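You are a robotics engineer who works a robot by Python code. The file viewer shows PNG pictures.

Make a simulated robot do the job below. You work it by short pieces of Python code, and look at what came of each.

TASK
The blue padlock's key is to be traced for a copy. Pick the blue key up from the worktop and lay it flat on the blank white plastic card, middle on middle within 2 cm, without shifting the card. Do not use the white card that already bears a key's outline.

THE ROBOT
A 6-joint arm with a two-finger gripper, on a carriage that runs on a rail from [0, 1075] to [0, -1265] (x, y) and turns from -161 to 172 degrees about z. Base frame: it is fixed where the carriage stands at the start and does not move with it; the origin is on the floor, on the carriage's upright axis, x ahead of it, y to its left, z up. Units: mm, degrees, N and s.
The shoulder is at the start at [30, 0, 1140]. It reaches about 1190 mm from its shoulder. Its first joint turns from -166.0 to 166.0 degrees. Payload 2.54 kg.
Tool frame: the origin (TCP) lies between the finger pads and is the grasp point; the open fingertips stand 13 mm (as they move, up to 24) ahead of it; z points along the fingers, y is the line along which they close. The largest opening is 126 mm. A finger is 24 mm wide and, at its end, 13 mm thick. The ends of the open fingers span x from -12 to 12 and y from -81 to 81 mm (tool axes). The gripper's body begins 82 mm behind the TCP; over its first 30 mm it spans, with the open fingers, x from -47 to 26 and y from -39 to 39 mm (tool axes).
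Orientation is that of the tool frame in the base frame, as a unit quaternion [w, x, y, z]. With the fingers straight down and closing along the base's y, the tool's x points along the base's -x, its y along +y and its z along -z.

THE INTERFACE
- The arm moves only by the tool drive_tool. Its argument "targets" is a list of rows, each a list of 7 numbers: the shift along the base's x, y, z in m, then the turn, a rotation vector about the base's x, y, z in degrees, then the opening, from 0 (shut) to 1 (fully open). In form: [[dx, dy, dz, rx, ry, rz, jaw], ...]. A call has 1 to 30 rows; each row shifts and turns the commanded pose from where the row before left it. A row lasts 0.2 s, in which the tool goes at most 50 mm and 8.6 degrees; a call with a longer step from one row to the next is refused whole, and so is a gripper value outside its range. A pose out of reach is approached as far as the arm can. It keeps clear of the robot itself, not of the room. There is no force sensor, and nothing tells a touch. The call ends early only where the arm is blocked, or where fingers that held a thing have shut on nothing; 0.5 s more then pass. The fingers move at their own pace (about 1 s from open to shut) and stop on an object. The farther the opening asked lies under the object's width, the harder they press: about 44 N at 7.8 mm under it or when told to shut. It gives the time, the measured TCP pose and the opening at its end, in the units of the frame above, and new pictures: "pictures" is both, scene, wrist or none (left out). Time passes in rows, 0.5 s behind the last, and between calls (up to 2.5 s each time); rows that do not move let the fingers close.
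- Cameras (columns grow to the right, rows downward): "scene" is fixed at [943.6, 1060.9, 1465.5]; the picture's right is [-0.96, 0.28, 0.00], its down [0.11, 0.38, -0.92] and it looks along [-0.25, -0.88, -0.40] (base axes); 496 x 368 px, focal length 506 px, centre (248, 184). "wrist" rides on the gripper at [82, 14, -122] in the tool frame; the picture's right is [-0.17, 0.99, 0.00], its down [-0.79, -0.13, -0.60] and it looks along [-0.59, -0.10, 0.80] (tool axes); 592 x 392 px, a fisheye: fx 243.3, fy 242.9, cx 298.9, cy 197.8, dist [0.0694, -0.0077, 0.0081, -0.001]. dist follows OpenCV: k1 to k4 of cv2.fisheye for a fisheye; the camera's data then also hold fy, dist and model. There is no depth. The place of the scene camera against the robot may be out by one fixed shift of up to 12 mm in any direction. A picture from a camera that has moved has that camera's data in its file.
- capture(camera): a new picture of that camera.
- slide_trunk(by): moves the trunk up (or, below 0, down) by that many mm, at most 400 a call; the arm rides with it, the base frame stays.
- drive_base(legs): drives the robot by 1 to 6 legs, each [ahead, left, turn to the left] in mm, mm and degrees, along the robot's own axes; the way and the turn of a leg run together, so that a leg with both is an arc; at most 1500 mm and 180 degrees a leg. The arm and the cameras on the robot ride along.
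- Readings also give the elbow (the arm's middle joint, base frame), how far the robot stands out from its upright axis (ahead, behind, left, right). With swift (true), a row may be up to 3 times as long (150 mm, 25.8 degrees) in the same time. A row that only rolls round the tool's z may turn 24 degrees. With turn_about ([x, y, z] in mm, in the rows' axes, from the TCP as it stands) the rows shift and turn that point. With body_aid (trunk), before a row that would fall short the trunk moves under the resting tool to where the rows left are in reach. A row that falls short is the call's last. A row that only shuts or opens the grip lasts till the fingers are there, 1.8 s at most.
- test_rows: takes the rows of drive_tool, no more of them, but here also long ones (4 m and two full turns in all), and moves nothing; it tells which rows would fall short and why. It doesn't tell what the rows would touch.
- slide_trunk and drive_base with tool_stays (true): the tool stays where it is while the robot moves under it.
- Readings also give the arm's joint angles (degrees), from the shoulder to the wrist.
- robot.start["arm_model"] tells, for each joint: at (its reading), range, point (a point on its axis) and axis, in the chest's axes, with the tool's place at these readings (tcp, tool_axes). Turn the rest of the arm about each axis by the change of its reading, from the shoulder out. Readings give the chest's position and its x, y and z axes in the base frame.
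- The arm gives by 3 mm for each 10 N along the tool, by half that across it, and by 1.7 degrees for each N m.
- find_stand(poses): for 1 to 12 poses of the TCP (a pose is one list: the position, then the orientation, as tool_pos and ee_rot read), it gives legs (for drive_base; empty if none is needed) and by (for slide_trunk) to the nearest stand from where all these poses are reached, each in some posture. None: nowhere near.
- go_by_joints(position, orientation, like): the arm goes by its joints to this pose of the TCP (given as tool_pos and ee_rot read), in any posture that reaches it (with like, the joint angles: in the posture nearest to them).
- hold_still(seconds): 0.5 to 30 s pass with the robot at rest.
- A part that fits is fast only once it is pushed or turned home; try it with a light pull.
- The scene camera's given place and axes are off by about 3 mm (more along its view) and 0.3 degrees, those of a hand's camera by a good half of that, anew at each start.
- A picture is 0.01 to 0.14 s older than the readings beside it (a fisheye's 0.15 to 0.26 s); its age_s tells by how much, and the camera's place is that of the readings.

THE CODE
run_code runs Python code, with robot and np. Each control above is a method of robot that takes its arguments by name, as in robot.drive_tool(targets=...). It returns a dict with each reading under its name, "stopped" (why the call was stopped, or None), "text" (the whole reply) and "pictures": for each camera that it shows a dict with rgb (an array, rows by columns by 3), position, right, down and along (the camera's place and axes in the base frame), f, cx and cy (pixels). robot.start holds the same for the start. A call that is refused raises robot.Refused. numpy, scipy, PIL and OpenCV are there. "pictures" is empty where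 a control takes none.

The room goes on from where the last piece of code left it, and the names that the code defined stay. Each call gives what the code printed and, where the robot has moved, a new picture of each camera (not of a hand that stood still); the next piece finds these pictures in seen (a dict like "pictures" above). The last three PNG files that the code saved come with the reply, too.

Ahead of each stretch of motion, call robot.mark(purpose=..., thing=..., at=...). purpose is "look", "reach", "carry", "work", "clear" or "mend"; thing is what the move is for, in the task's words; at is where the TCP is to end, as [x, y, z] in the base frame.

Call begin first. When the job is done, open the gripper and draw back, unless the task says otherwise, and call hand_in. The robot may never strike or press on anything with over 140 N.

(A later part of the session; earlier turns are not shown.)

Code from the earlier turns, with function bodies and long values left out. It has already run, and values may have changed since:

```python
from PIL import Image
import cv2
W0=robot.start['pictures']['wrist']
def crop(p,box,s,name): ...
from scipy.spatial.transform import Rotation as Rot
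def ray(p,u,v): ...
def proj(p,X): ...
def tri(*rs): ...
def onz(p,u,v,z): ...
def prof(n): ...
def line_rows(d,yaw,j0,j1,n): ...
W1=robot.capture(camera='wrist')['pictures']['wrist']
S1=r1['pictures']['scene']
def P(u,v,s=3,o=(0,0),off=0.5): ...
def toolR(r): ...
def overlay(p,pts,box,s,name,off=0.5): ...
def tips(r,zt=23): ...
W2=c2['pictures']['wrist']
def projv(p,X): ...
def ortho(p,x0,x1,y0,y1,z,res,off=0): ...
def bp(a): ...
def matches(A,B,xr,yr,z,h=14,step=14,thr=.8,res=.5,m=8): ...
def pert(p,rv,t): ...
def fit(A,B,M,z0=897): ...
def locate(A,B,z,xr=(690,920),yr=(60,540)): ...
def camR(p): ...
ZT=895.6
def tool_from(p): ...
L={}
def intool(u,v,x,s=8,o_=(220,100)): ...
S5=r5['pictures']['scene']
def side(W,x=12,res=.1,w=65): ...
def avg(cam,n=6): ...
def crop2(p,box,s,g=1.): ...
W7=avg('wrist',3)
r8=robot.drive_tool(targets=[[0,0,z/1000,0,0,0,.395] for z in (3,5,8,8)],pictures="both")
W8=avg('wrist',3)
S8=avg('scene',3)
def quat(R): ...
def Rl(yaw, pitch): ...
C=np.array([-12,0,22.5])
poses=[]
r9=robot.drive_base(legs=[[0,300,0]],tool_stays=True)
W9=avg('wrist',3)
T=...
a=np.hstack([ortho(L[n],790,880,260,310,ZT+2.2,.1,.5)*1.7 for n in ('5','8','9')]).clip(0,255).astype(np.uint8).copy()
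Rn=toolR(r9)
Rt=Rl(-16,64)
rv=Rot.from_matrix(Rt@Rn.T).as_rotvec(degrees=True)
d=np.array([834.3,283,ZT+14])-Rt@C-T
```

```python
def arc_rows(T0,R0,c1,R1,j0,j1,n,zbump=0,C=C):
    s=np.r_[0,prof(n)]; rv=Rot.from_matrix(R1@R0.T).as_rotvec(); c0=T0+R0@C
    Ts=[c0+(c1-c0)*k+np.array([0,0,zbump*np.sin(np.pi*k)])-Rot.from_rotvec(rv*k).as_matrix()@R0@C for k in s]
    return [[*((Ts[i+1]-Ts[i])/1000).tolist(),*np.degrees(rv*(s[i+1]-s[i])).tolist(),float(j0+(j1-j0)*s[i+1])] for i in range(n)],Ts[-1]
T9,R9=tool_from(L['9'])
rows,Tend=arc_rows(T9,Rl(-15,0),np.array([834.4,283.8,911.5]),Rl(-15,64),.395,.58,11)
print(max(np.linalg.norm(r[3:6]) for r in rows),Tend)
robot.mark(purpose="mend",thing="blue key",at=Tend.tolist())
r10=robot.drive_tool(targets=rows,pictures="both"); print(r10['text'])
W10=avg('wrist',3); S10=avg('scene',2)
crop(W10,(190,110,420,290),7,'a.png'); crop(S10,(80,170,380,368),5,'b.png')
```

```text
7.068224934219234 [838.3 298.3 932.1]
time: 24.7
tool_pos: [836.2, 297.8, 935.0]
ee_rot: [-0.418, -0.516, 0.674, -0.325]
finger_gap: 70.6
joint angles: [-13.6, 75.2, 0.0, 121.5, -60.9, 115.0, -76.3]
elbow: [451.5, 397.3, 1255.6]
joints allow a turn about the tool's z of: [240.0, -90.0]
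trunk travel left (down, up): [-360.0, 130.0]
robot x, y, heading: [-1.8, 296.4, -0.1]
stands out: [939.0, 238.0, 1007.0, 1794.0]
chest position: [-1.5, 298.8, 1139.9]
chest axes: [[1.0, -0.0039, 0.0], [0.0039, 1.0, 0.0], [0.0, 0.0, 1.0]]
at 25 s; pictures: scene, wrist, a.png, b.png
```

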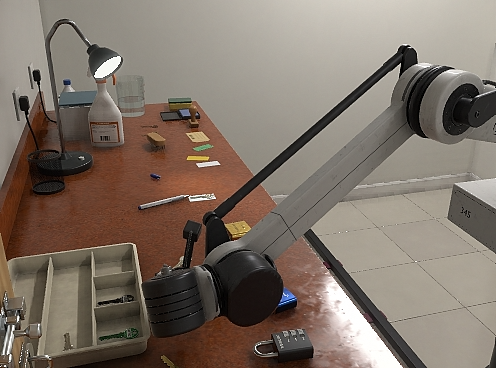

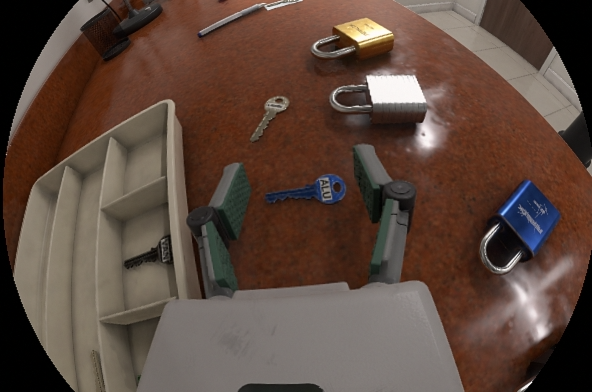

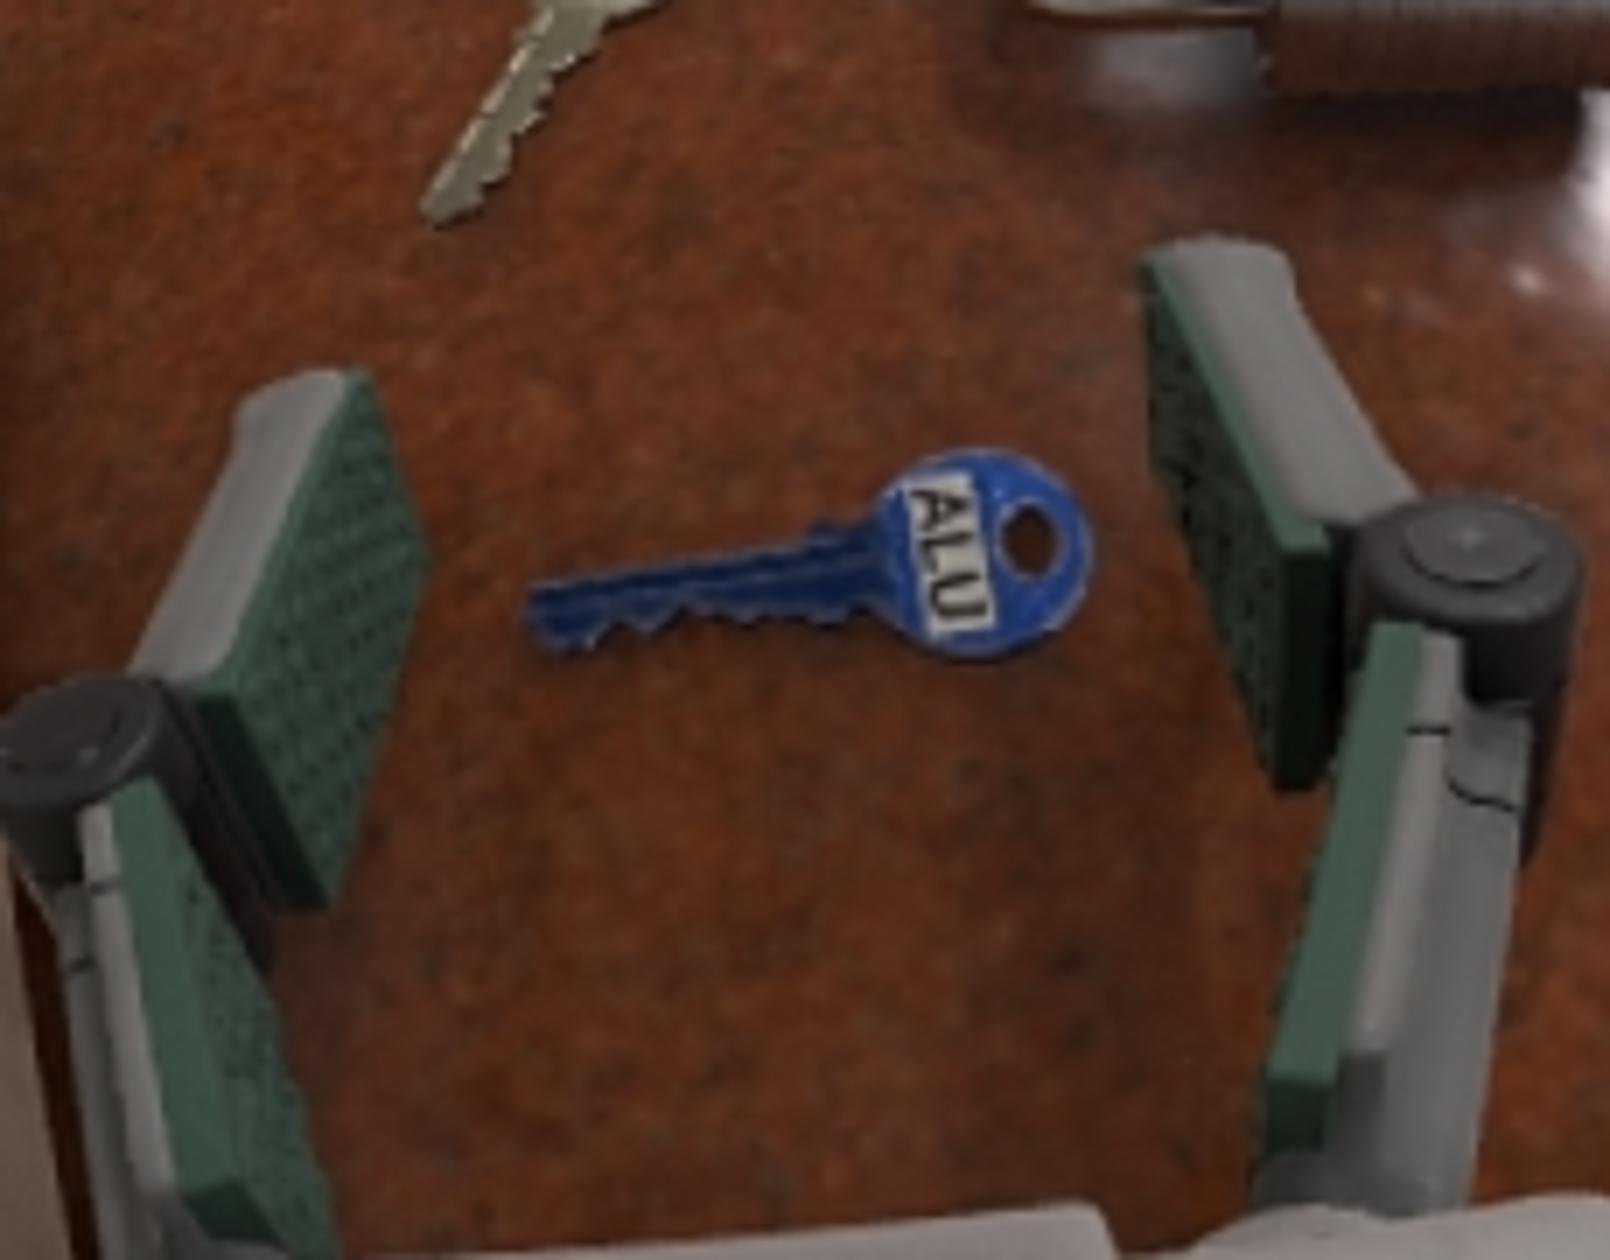

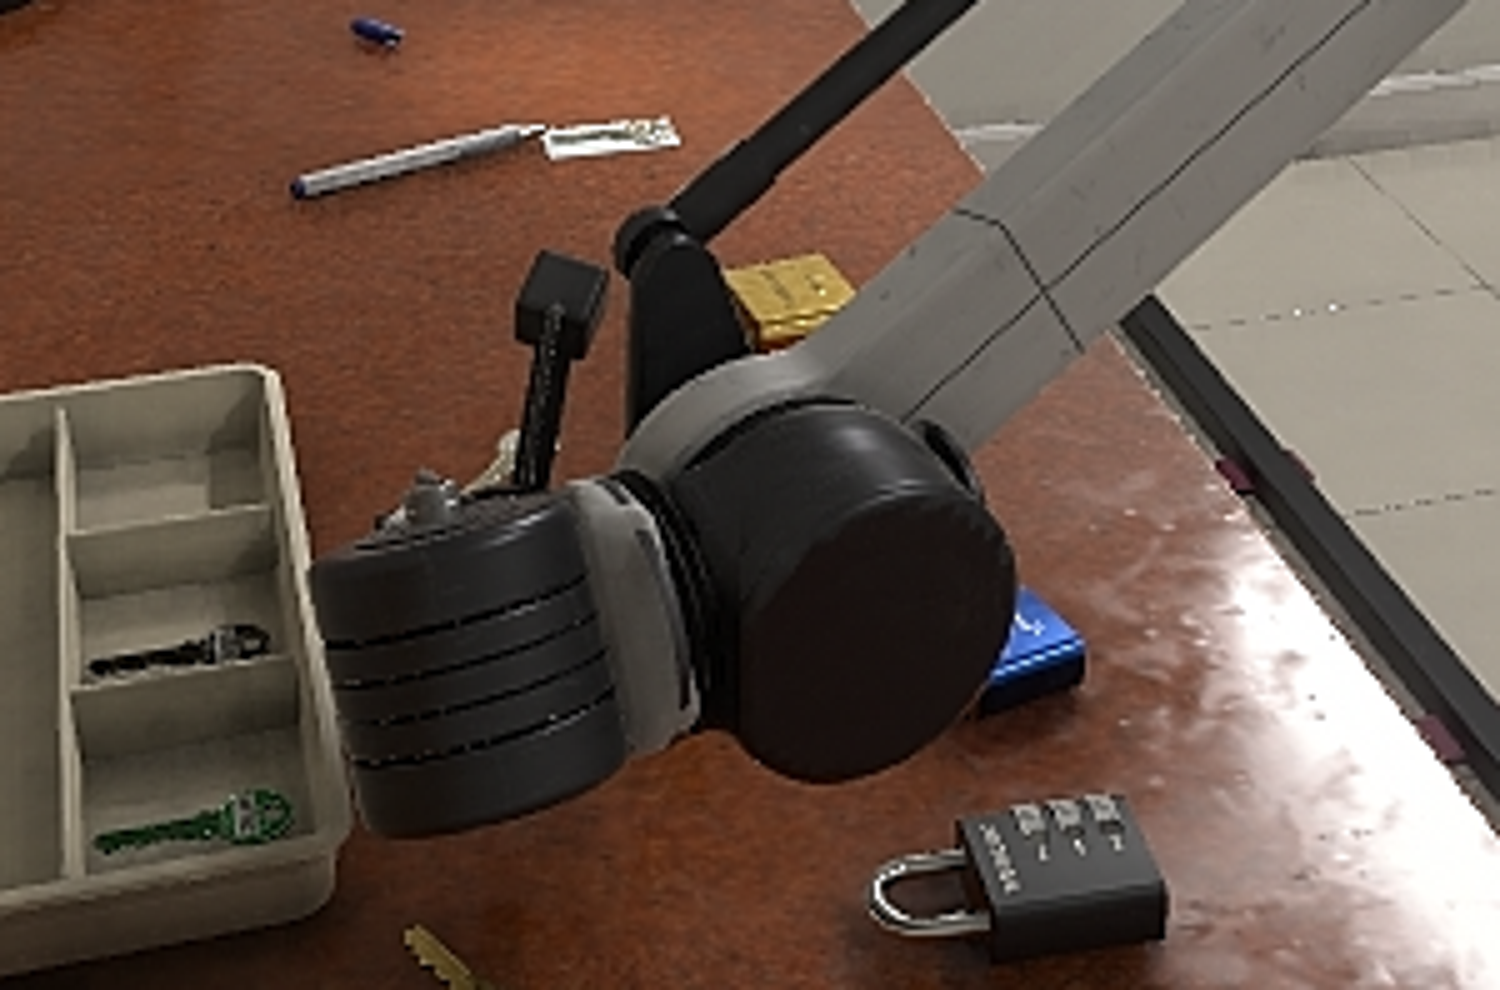

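```python
Image.fromarray(np.hstack([crop2(W10,(222,152,282,212),13,2),crop2(W10,(320,138,380,198),13,2.5)])).save('b.png')
def loc2(W,ref='5',xr=(720,915),yr=(150,420)):
    b,x,e=locate(L[ref],W,ZT,xr,yr); b,x2,e=locate(L[ref],b,ZT,xr,yr); return b,x+x2,e
ka=np.array([np.cos(np.radians(-15)),np.sin(np.radians(-15)),0]); kb=np.array([-ka[1],ka[0],0]); K0=np.array([834.4,283.8,ZT])
def kf(X): return np.array([(X-K0)@ka,(X-K0)@kb,X[2]-ZT])
with np.printoptions(precision=2):
    for ref in '125':
        b,x,e=loc2(W10,ref); T,R=tool_from(b); print(ref,x,round(e,3),'tcp',T,'y axis',np.degrees(np.arctan2(-R[1,1],-R[0,1])),np.degrees(R[2,1]),'pitch',np.degrees(np.arccos(-R[2,2])))
        print([kf(T+R@[-11.7,y,24]) for y in(-32,32)])
    L['10']=b
    print('pads',[intool(u,v,x,7,(190,110)) for u,v,x in[(364,371,12),(433,566,-12),(1140,258,12),(1147,465,-12)]])
a=np.hstack([ortho(L[n],790,880,260,310,ZT+2.2,.1,.5)*1.7 for n in ('5','9','10')]).clip(0,255).astype(np.uint8).copy()
for k in range(0,1500,100): cv2.line(a,(k,0),(k,900),(255,255,0),1); cv2.line(a,(0,k),(1500,k),(255,255,0),1)
Image.fromarray(a).save('a.png')
```

```text
1 [ 0.26  0.02 -0.11  2.54  2.42 -2.43] 0.077 tcp [838.37 299.78 931.67] y axis -15.073755164461888 -0.2661667008186376 pitch 63.628478302092134
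[array([31.77,  0.12, 15.08]), array([-32.22,   0.2 ,  14.78])]
2 [ 0.36  0.08 -0.15  2.9   2.14 -2.1 ] 0.049 tcp [838.54 299.72 931.88] y axis -15.116164718171714 -0.18590557753943177 pitch 63.55192104318059
[array([31.92,  0.11, 15.22]), array([-32.08,   0.24,  15.01])]
5 [ 0.32  0.1  -0.16  2.93  2.26 -2.3 ] 0.066 tcp [838.51 299.75 931.73] y axis -15.126717296791872 -0.17129431498148712 pitch 63.599020877189126
[array([31.87,  0.1 , 15.07]), array([-32.13,   0.24,  14.88])]
pads [array([ 12.  , -38.51,  23.96]), array([-12.  , -38.16,  24.02]), array([12.  , 37.44, 22.99]), array([-12.  ,  37.19,  24.26])]
at 25 s; pictures: b.png, a.png
```

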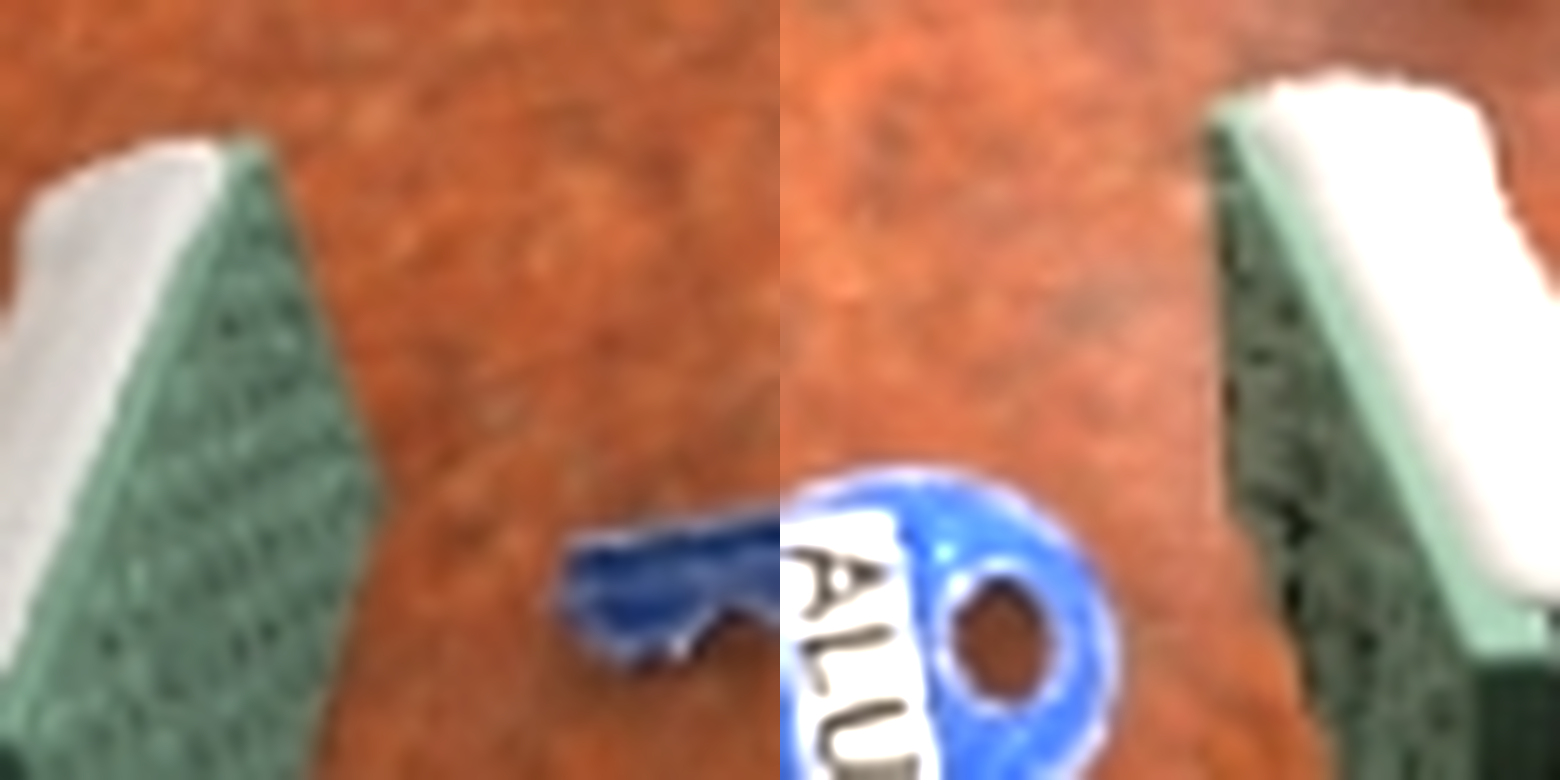

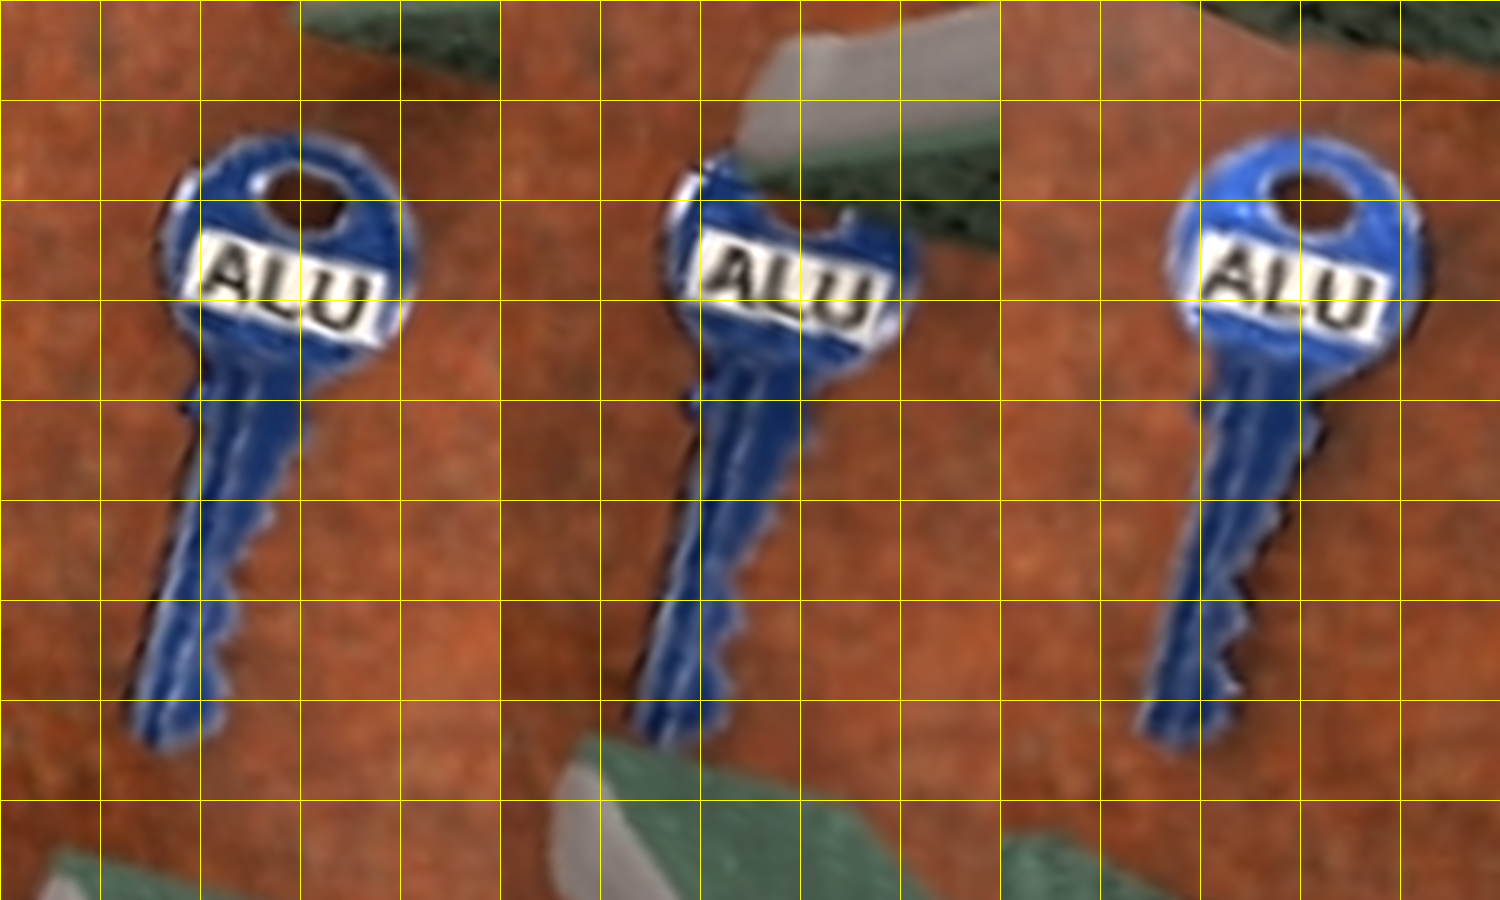

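```python
def state(n,ref='10'):
    W=avg('wrist',3); b,x,e=loc2(W,ref); L[n]=b; T,R=tool_from(b)
    with np.printoptions(precision=2):
        print(x,round(e,3),'tcp',T,'yaw %.2f roll %.2f pitch %.2f'%(np.degrees(np.arctan2(-R[1,1],-R[0,1])),np.degrees(R[2,1]),np.degrees(np.arccos(-R[2,2]))))
        print('corners',[kf(T+R@[-11.7,y,24]) for y in(-32,32)])
    return b
robot.mark(purpose="reach",thing="blue key",at=[836,298,920])
r11=robot.drive_tool(targets=[[0,0,z/1000,0,0,0,.545] for z in(-6,-6,-2.7,-1)],pictures="both"); print(r11['text'])
b=state('11')
Image.fromarray(crop2(b,(215,130,395,230),8,1.6)).save('a.png')
```

```text
time: 25.7
tool_pos: [835.9, 297.5, 921.7]
ee_rot: [-0.42, -0.516, 0.673, -0.325]
finger_gap: 67.6
joint angles: [-13.6, 76.7, 0.0, 122.0, -61.1, 115.2, -76.6]
elbow: [454.1, 400.7, 1245.3]
joints allow a turn about the tool's z of: [240.0, -90.0]
trunk travel left (down, up): [-360.0, 130.0]
robot x, y, heading: [-1.8, 296.4, -0.1]
stands out: [939.0, 238.0, 1007.0, 1794.0]
chest position: [-1.6, 298.8, 1139.9]
chest axes: [[1.0, -0.0039, 0.0002], [0.0039, 1.0, 0.0], [-0.0002, 0.0, 1.0]]
[ 0.12 -0.03 -0.12  2.27  2.37 -3.59] 0.071 tcp [838.38 299.71 917.38] yaw -15.13 roll -0.10 pitch 63.96
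corners [array([31.73, -0.1 ,  0.79]), array([-32.27,   0.05,   0.68])]
at 26 s; pictures: scene, wrist, a.png
```

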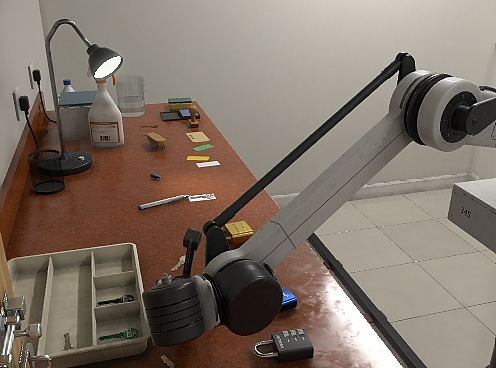

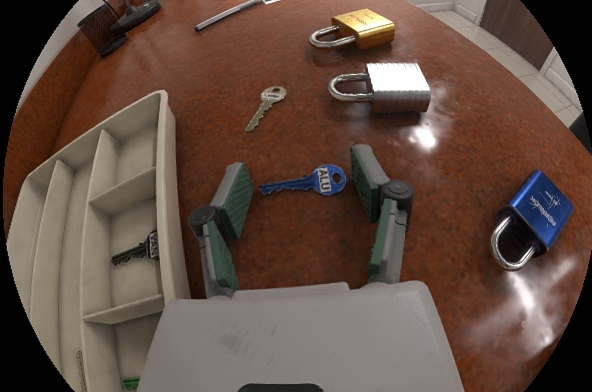

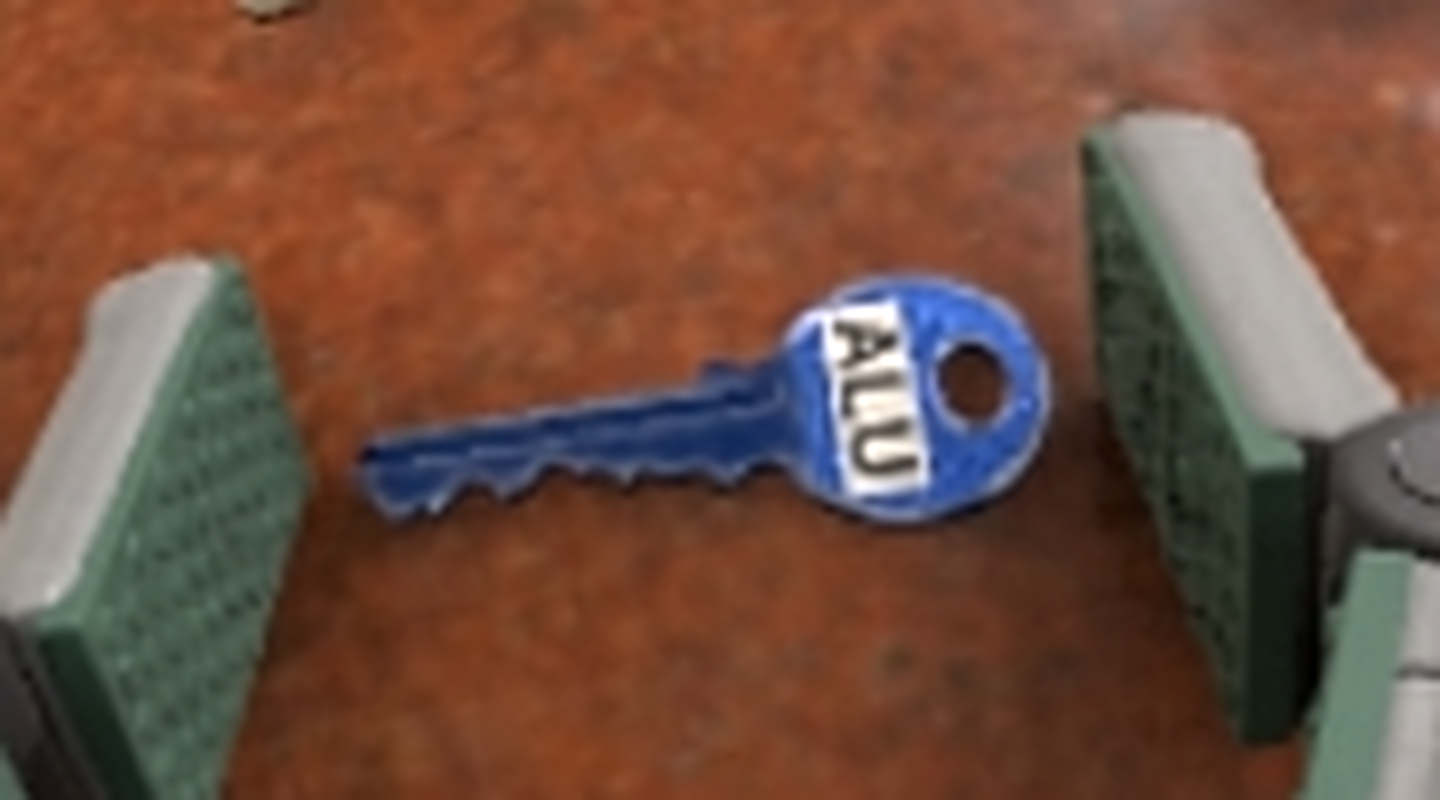

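```python
robot.mark(purpose="reach",thing="blue key",at=[836,298,921])
JG=.46
r12=robot.drive_tool(targets=[[0,0,0,0,0,0,.5],[0,0,0,0,0,0,JG],[0,0,0,0,0,0,JG]],pictures="wrist"); print(r12['text'])
b=state('12','11')
Image.fromarray(np.vstack([crop2(L[n],(215,135,395,215),8,1.6) for n in('11','12')])).save('a.png')
```

```text
time: 26.9
tool_pos: [836.7, 299.0, 920.2]
ee_rot: [-0.421, -0.515, 0.673, -0.323]
finger_gap: 55.4
joint angles: [-13.6, 76.8, 0.0, 121.9, -61.1, 115.4, -76.7]
elbow: [452.2, 399.6, 1239.6]
joints allow a turn about the tool's z of: [240.0, -90.0]
trunk travel left (down, up): [-360.0, 130.0]
robot x, y, heading: [-1.8, 296.4, -0.1]
stands out: [940.0, 238.0, 1007.0, 1794.0]
chest position: [-1.9, 298.9, 1139.9]
chest axes: [[1.0, -0.0039, 0.0005], [0.0039, 1.0, 0.0], [-0.0005, 0.0, 1.0]]
[-0.01  0.13 -0.13  4.46  1.43 -2.79] 0.056 tcp [838.14 300.39 917.46] yaw -15.23 roll 0.26 pitch 64.00
corners [array([31.16,  0.42,  0.68]), array([-32.84,   0.68,   0.97])]
at 27 s; pictures: scene, wrist, a.png
```

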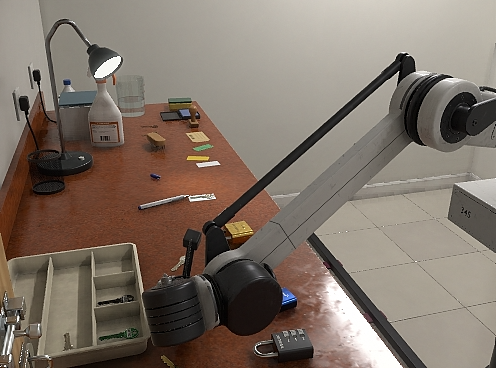

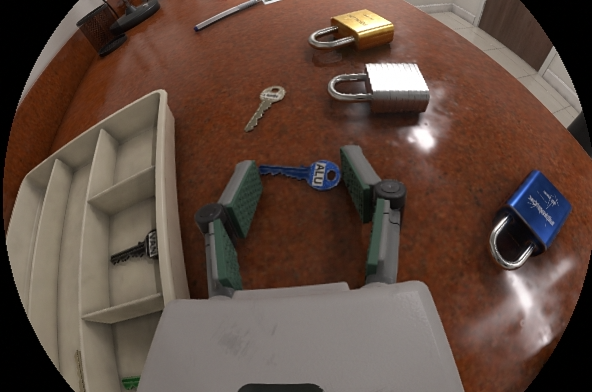

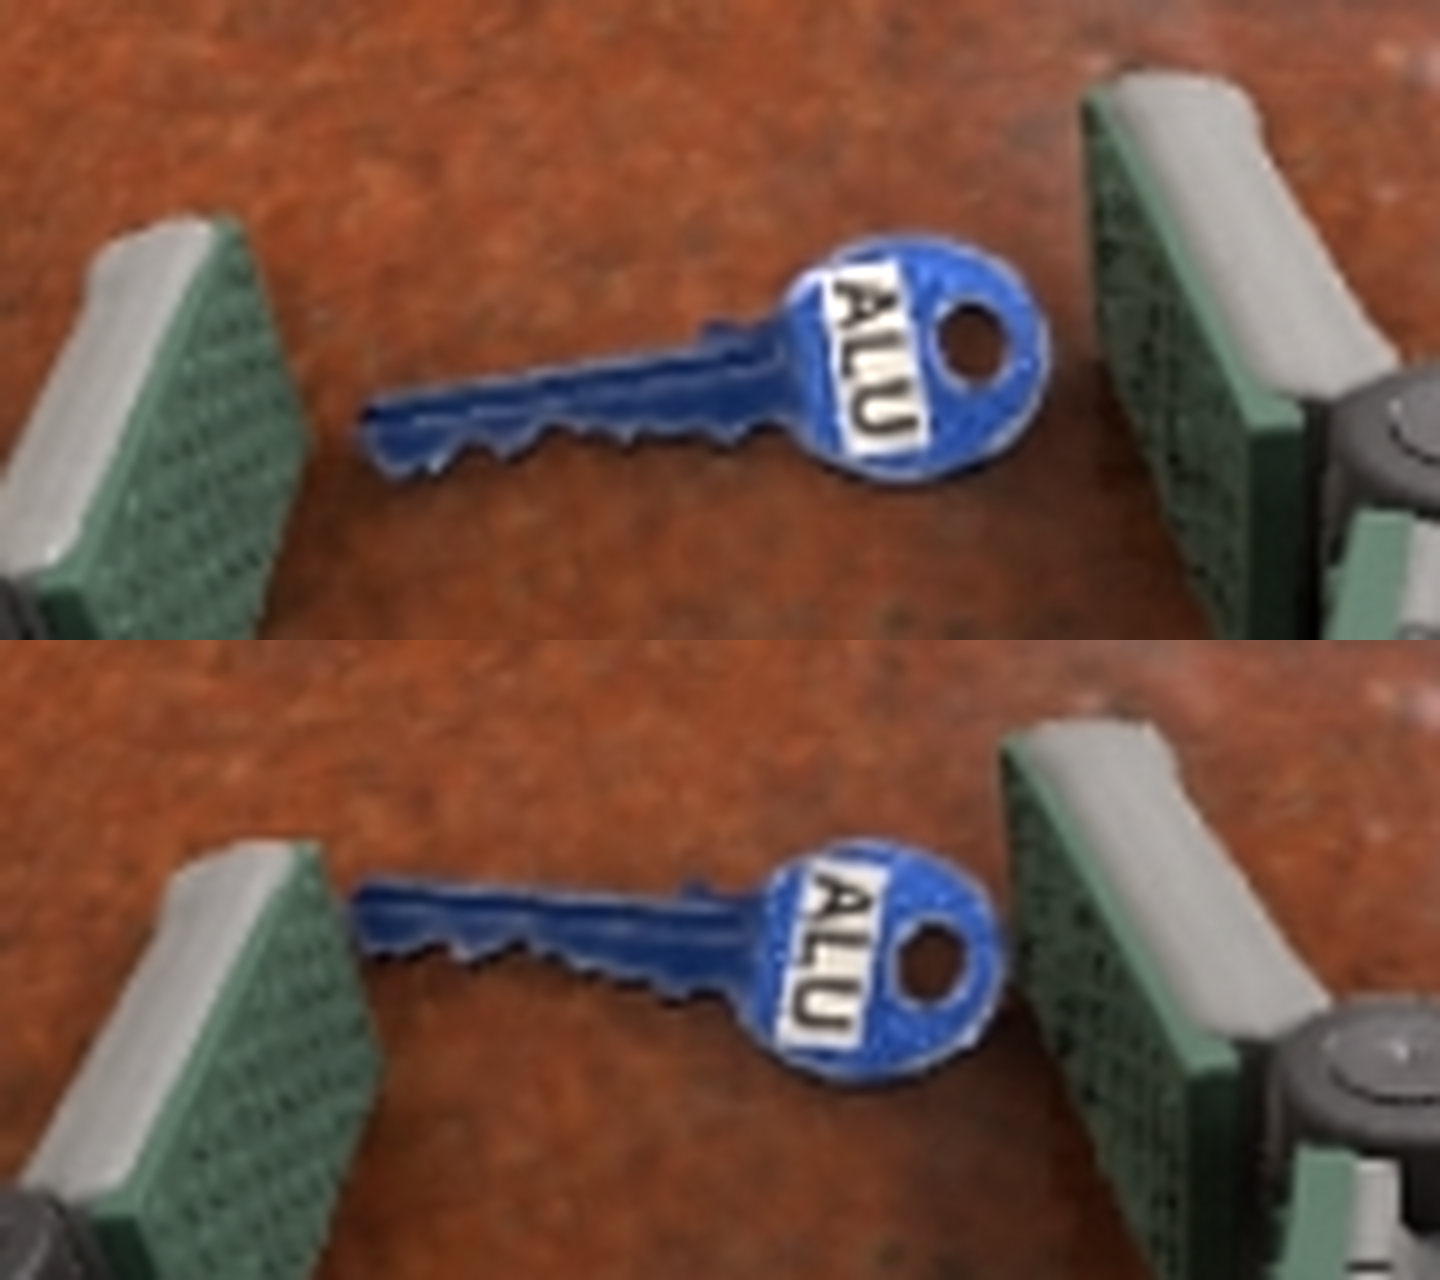

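```python
def grid(a,step):
    a=a.clip(0,255).astype(np.uint8).copy()
    for k in range(0,max(a.shape),step): cv2.line(a,(k,0),(k,a.shape[0]),(255,255,0),1); cv2.line(a,(0,k),(a.shape[1],k),(255,255,0),1)
    return a
Image.fromarray(grid(ortho(L['12'],795,875,245,305,ZT+2.2,.1,.5)*1.7,100)).save('a.png')
Image.fromarray(grid(np.hstack([ortho(L[n],640,940,300,560,ZT+12,.4,.5)*1.5 for n in('9','12')]),50)).save('b.png')
Image.fromarray(np.hstack([crop2(S1,(165,135,245,250),9,1.5),crop2(S5,(150,185,230,300),9,1.8)])).save('c.png')
```

```text
at 27 s; pictures: a.png, b.png, c.png
```

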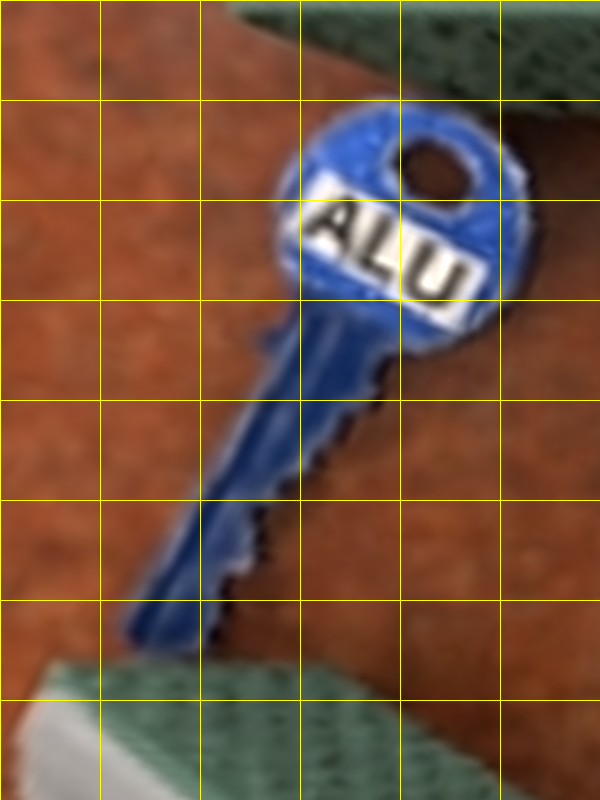

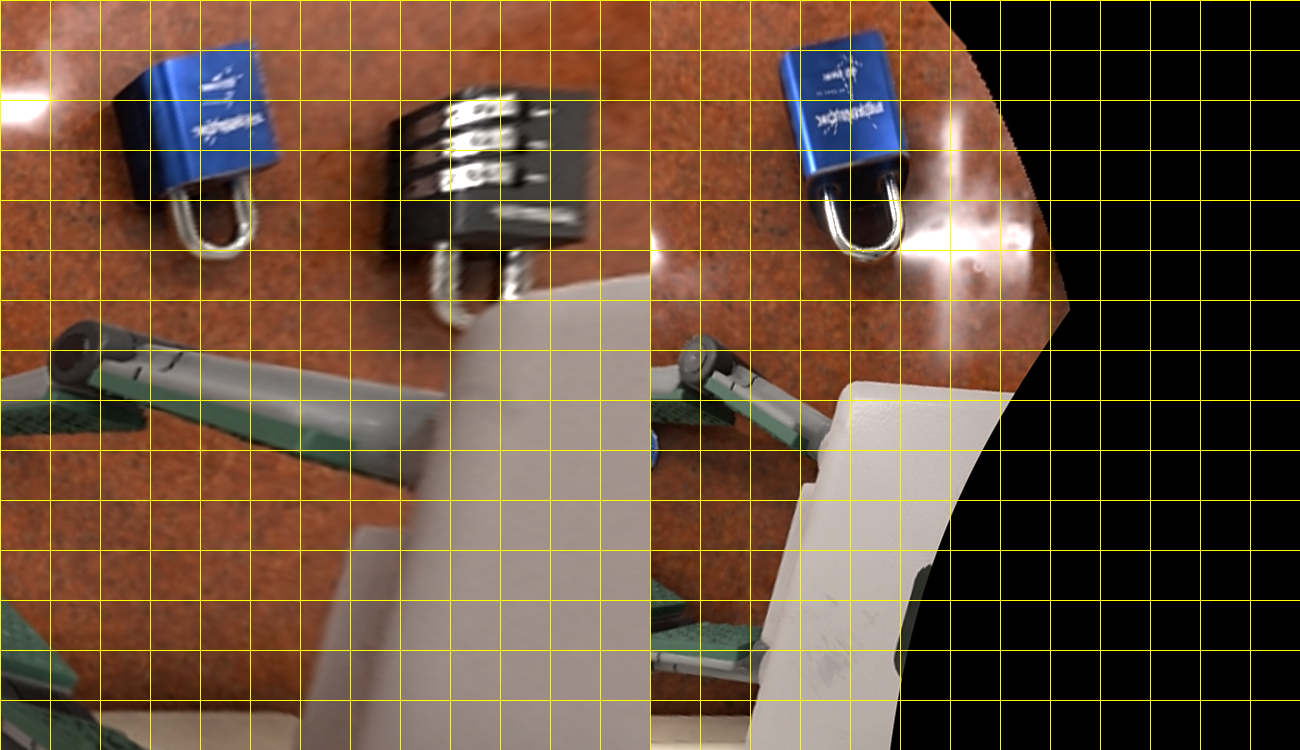

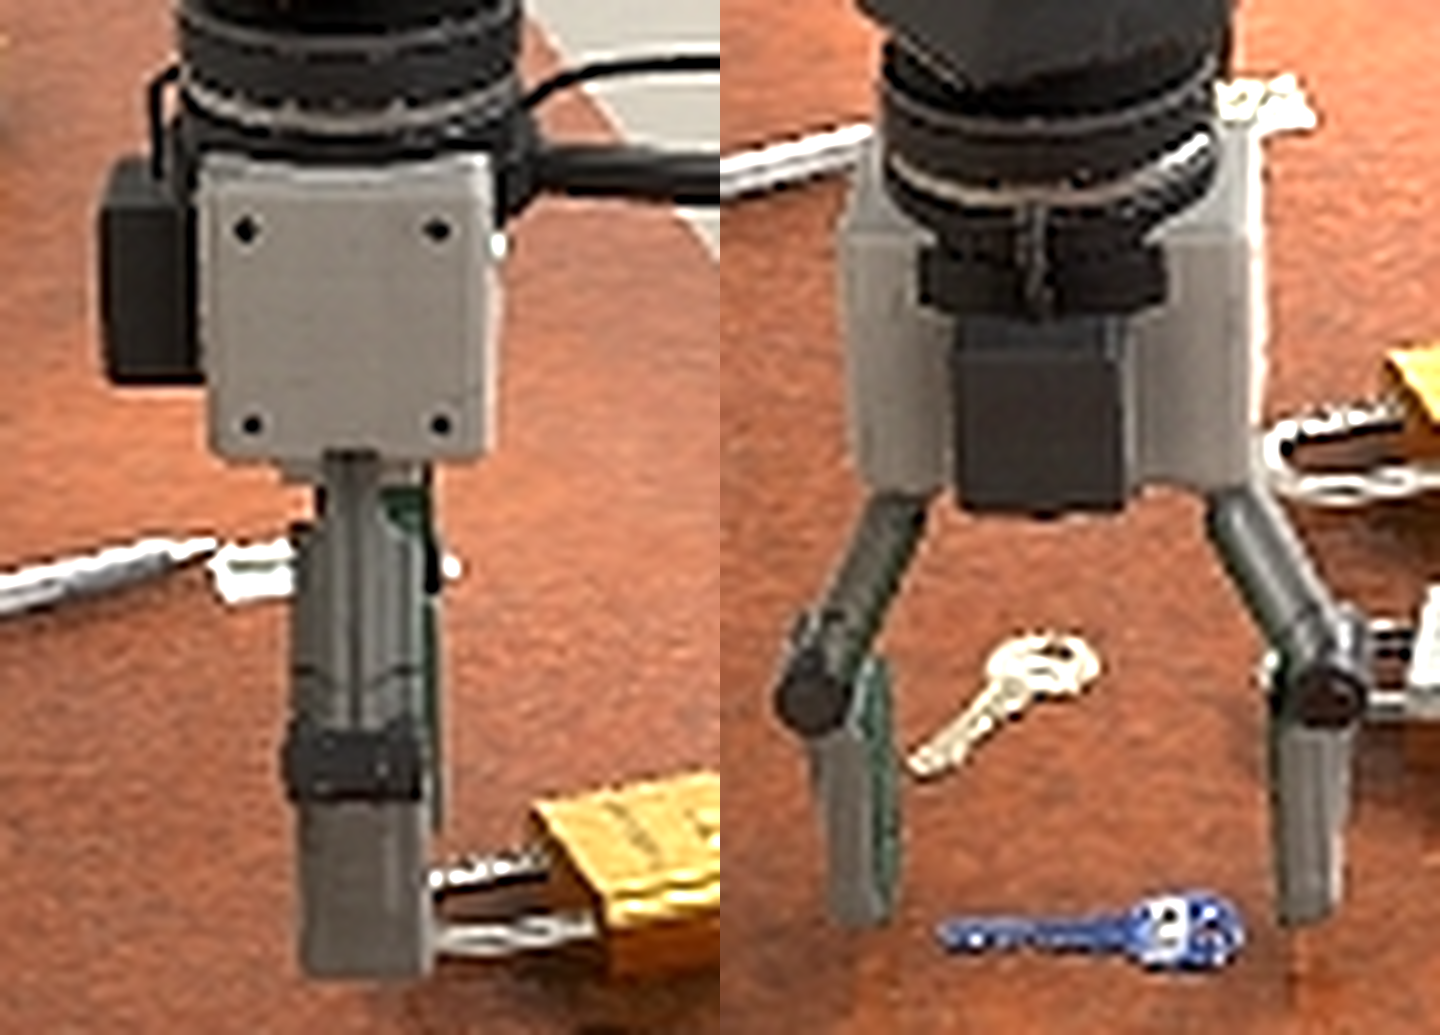

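```python
print('vise feet',[onz(L['9'],u,v,ZT) for u,v in[(458,330),(522,302)]],'upper',[onz(L['9'],u,v,ZT+h) for u,v in[(555,305),(545,318)] for h in(50,80)])
CL=np.array([-11.7,0,24.1])
YG=20; PG=67.5
ka=np.array([np.cos(np.radians(YG)),np.sin(np.radians(YG)),0]); kb=np.array([-ka[1],ka[0],0]); K0=np.array([817.4,285.4,ZT])
Tc=np.array([838.5,299.75,931.73-15.7])   # commanded pose, in the pictures' terms
Rc0=Rl(-15.1,63.8)
arc,Tend=arc_rows(Tc+[0,0,12],Rc0,K0-2.2*kb+[0,0,11],Rl(YG,PG),JG,.29,7,zbump=7,C=CL)
rows=[[0,0,.005,0,0,0,JG],[0,0,.007,0,0,0,JG]]+arc
Rk=Rl(YG+35,PG); Tk=np.array([648,-332,ZT+2])-Rk@CL
print(Tend,'wrist',Tend-236*Rl(YG,PG)[:,2],'card',Tk,max(np.linalg.norm(r[3:6]) for r in rows))
print(robot.test_rows(targets=rows+[[0,0,-.013,0,0,0,.2],[0,0,.08,0,0,0,.2],[*((Tk-Tend)[:2]/1000),0,0,0,35,.2],[0,0,-.08,0,0,0,.2]])['text'])
T,R=tool_from(L['10']); print(proj(S10,T-236*R[:,2]+[0,-8,12])*5-np.array([80,170])*5)
crop(W9,(420,220,592,392),6,'a.png')
```

```text
vise feet [array([687.4, 794.4, 895.6]), array([529.4, 779.8, 895.6])] upper [array([489.6, 734. , 945.6]), array([567.4, 600. , 975.6]), array([486.7, 806.2, 945.6]), array([565.2, 654.1, 975.6])]
[812.1 300.  926.6] wrist [ 737.5  504.9 1016.9] card [ 633.4 -321.8  917.6] 6.065771037582864
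would fall short: row 12, 13 (row 12: joint 6 at its end (1 is at the shoulder); short by 109.0 mm and 6.0 degrees; another posture of the arm reaches the last pose; with body_aid the robot looks for a place from which the rows are in reach)
[435.3 670.2]
at 27 s; pictures: scene, wrist, a.png
```

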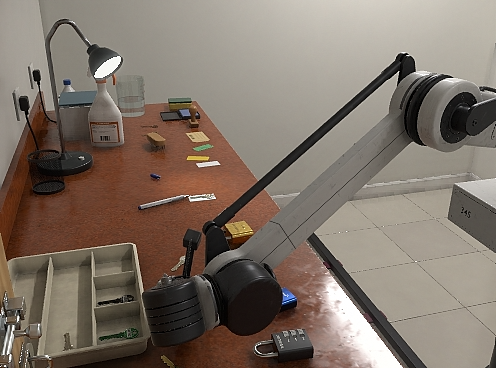

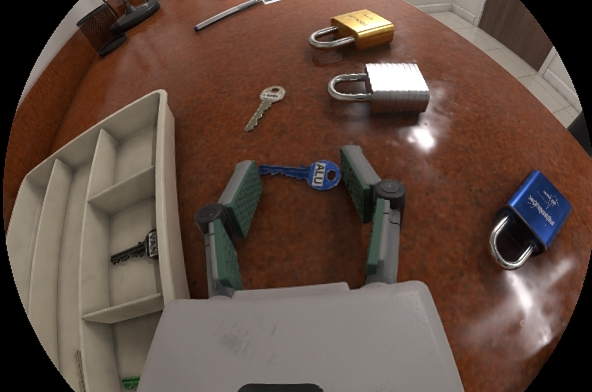

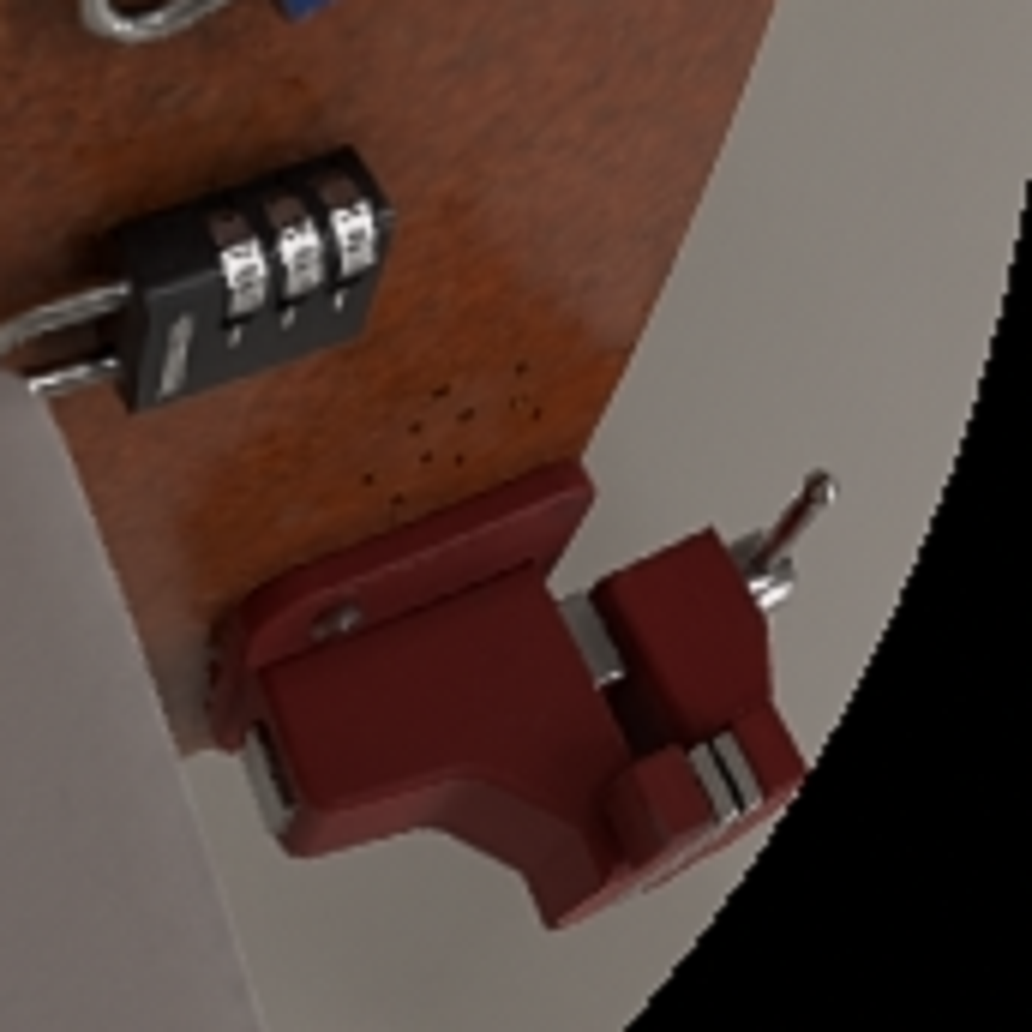

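```python
robot.mark(purpose="mend",thing="blue key",at=Tend.tolist())
r13=robot.drive_tool(targets=rows,pictures="both"); print(r13['text'])
def state(n,ref='10',w=13):
    W=avg('wrist',3); b,x,e=loc2(W,ref); L[n]=b; T,R=tool_from(b)
    with np.printoptions(precision=2):
        print(x,round(e,3),'tcp',T,'yaw %.2f roll %.2f pitch %.2f'%(np.degrees(np.arctan2(-R[1,1],-R[0,1])),np.degrees(R[2,1]),np.degrees(np.arccos(-R[2,2]))))
        print('corners',[kf(T+R@(CL+[0,y,0])) for y in(-w,w)])
    return b
b=state('13')
Image.fromarray(crop2(b,(235,135,365,235),11,1.6)).save('a.png')
Image.fromarray(grid(np.hstack([ortho(L[n],795,875,245,305,ZT+2.2,.1,.5)*1.7 for n in('12','13')]),100)).save('b.png')
```

```text
time: 29.2
tool_pos: [810.2, 299.2, 928.9]
ee_rot: [0.318, 0.68, -0.477, 0.456]
finger_gap: 36.9
joint angles: [-16.4, 61.5, 0.0, 144.1, -67.5, 86.5, -91.3]
elbow: [408.3, 406.9, 1353.0]
joints allow a turn about the tool's z of: [260.0, -80.0]
trunk travel left (down, up): [-360.0, 130.0]
robot x, y, heading: [-1.8, 296.4, -0.1]
stands out: [849.0, 238.0, 1007.0, 1794.0]
chest position: [-1.3, 298.9, 1139.8]
chest axes: [[1.0, -0.0039, -0.0001], [0.0039, 1.0, 0.0], [0.0001, 0.0, 1.0]]
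[-0.01  0.   -0.28  1.54  3.08 -2.53] 0.065 tcp [810.6  300.47 925.98] yaw 19.55 roll 0.13 pitch 67.49
corners [array([11.58, -1.4 , 10.32]), array([-14.42,  -1.2 ,  10.38])]
at 29 s; pictures: scene, wrist, a.png, b.png
```

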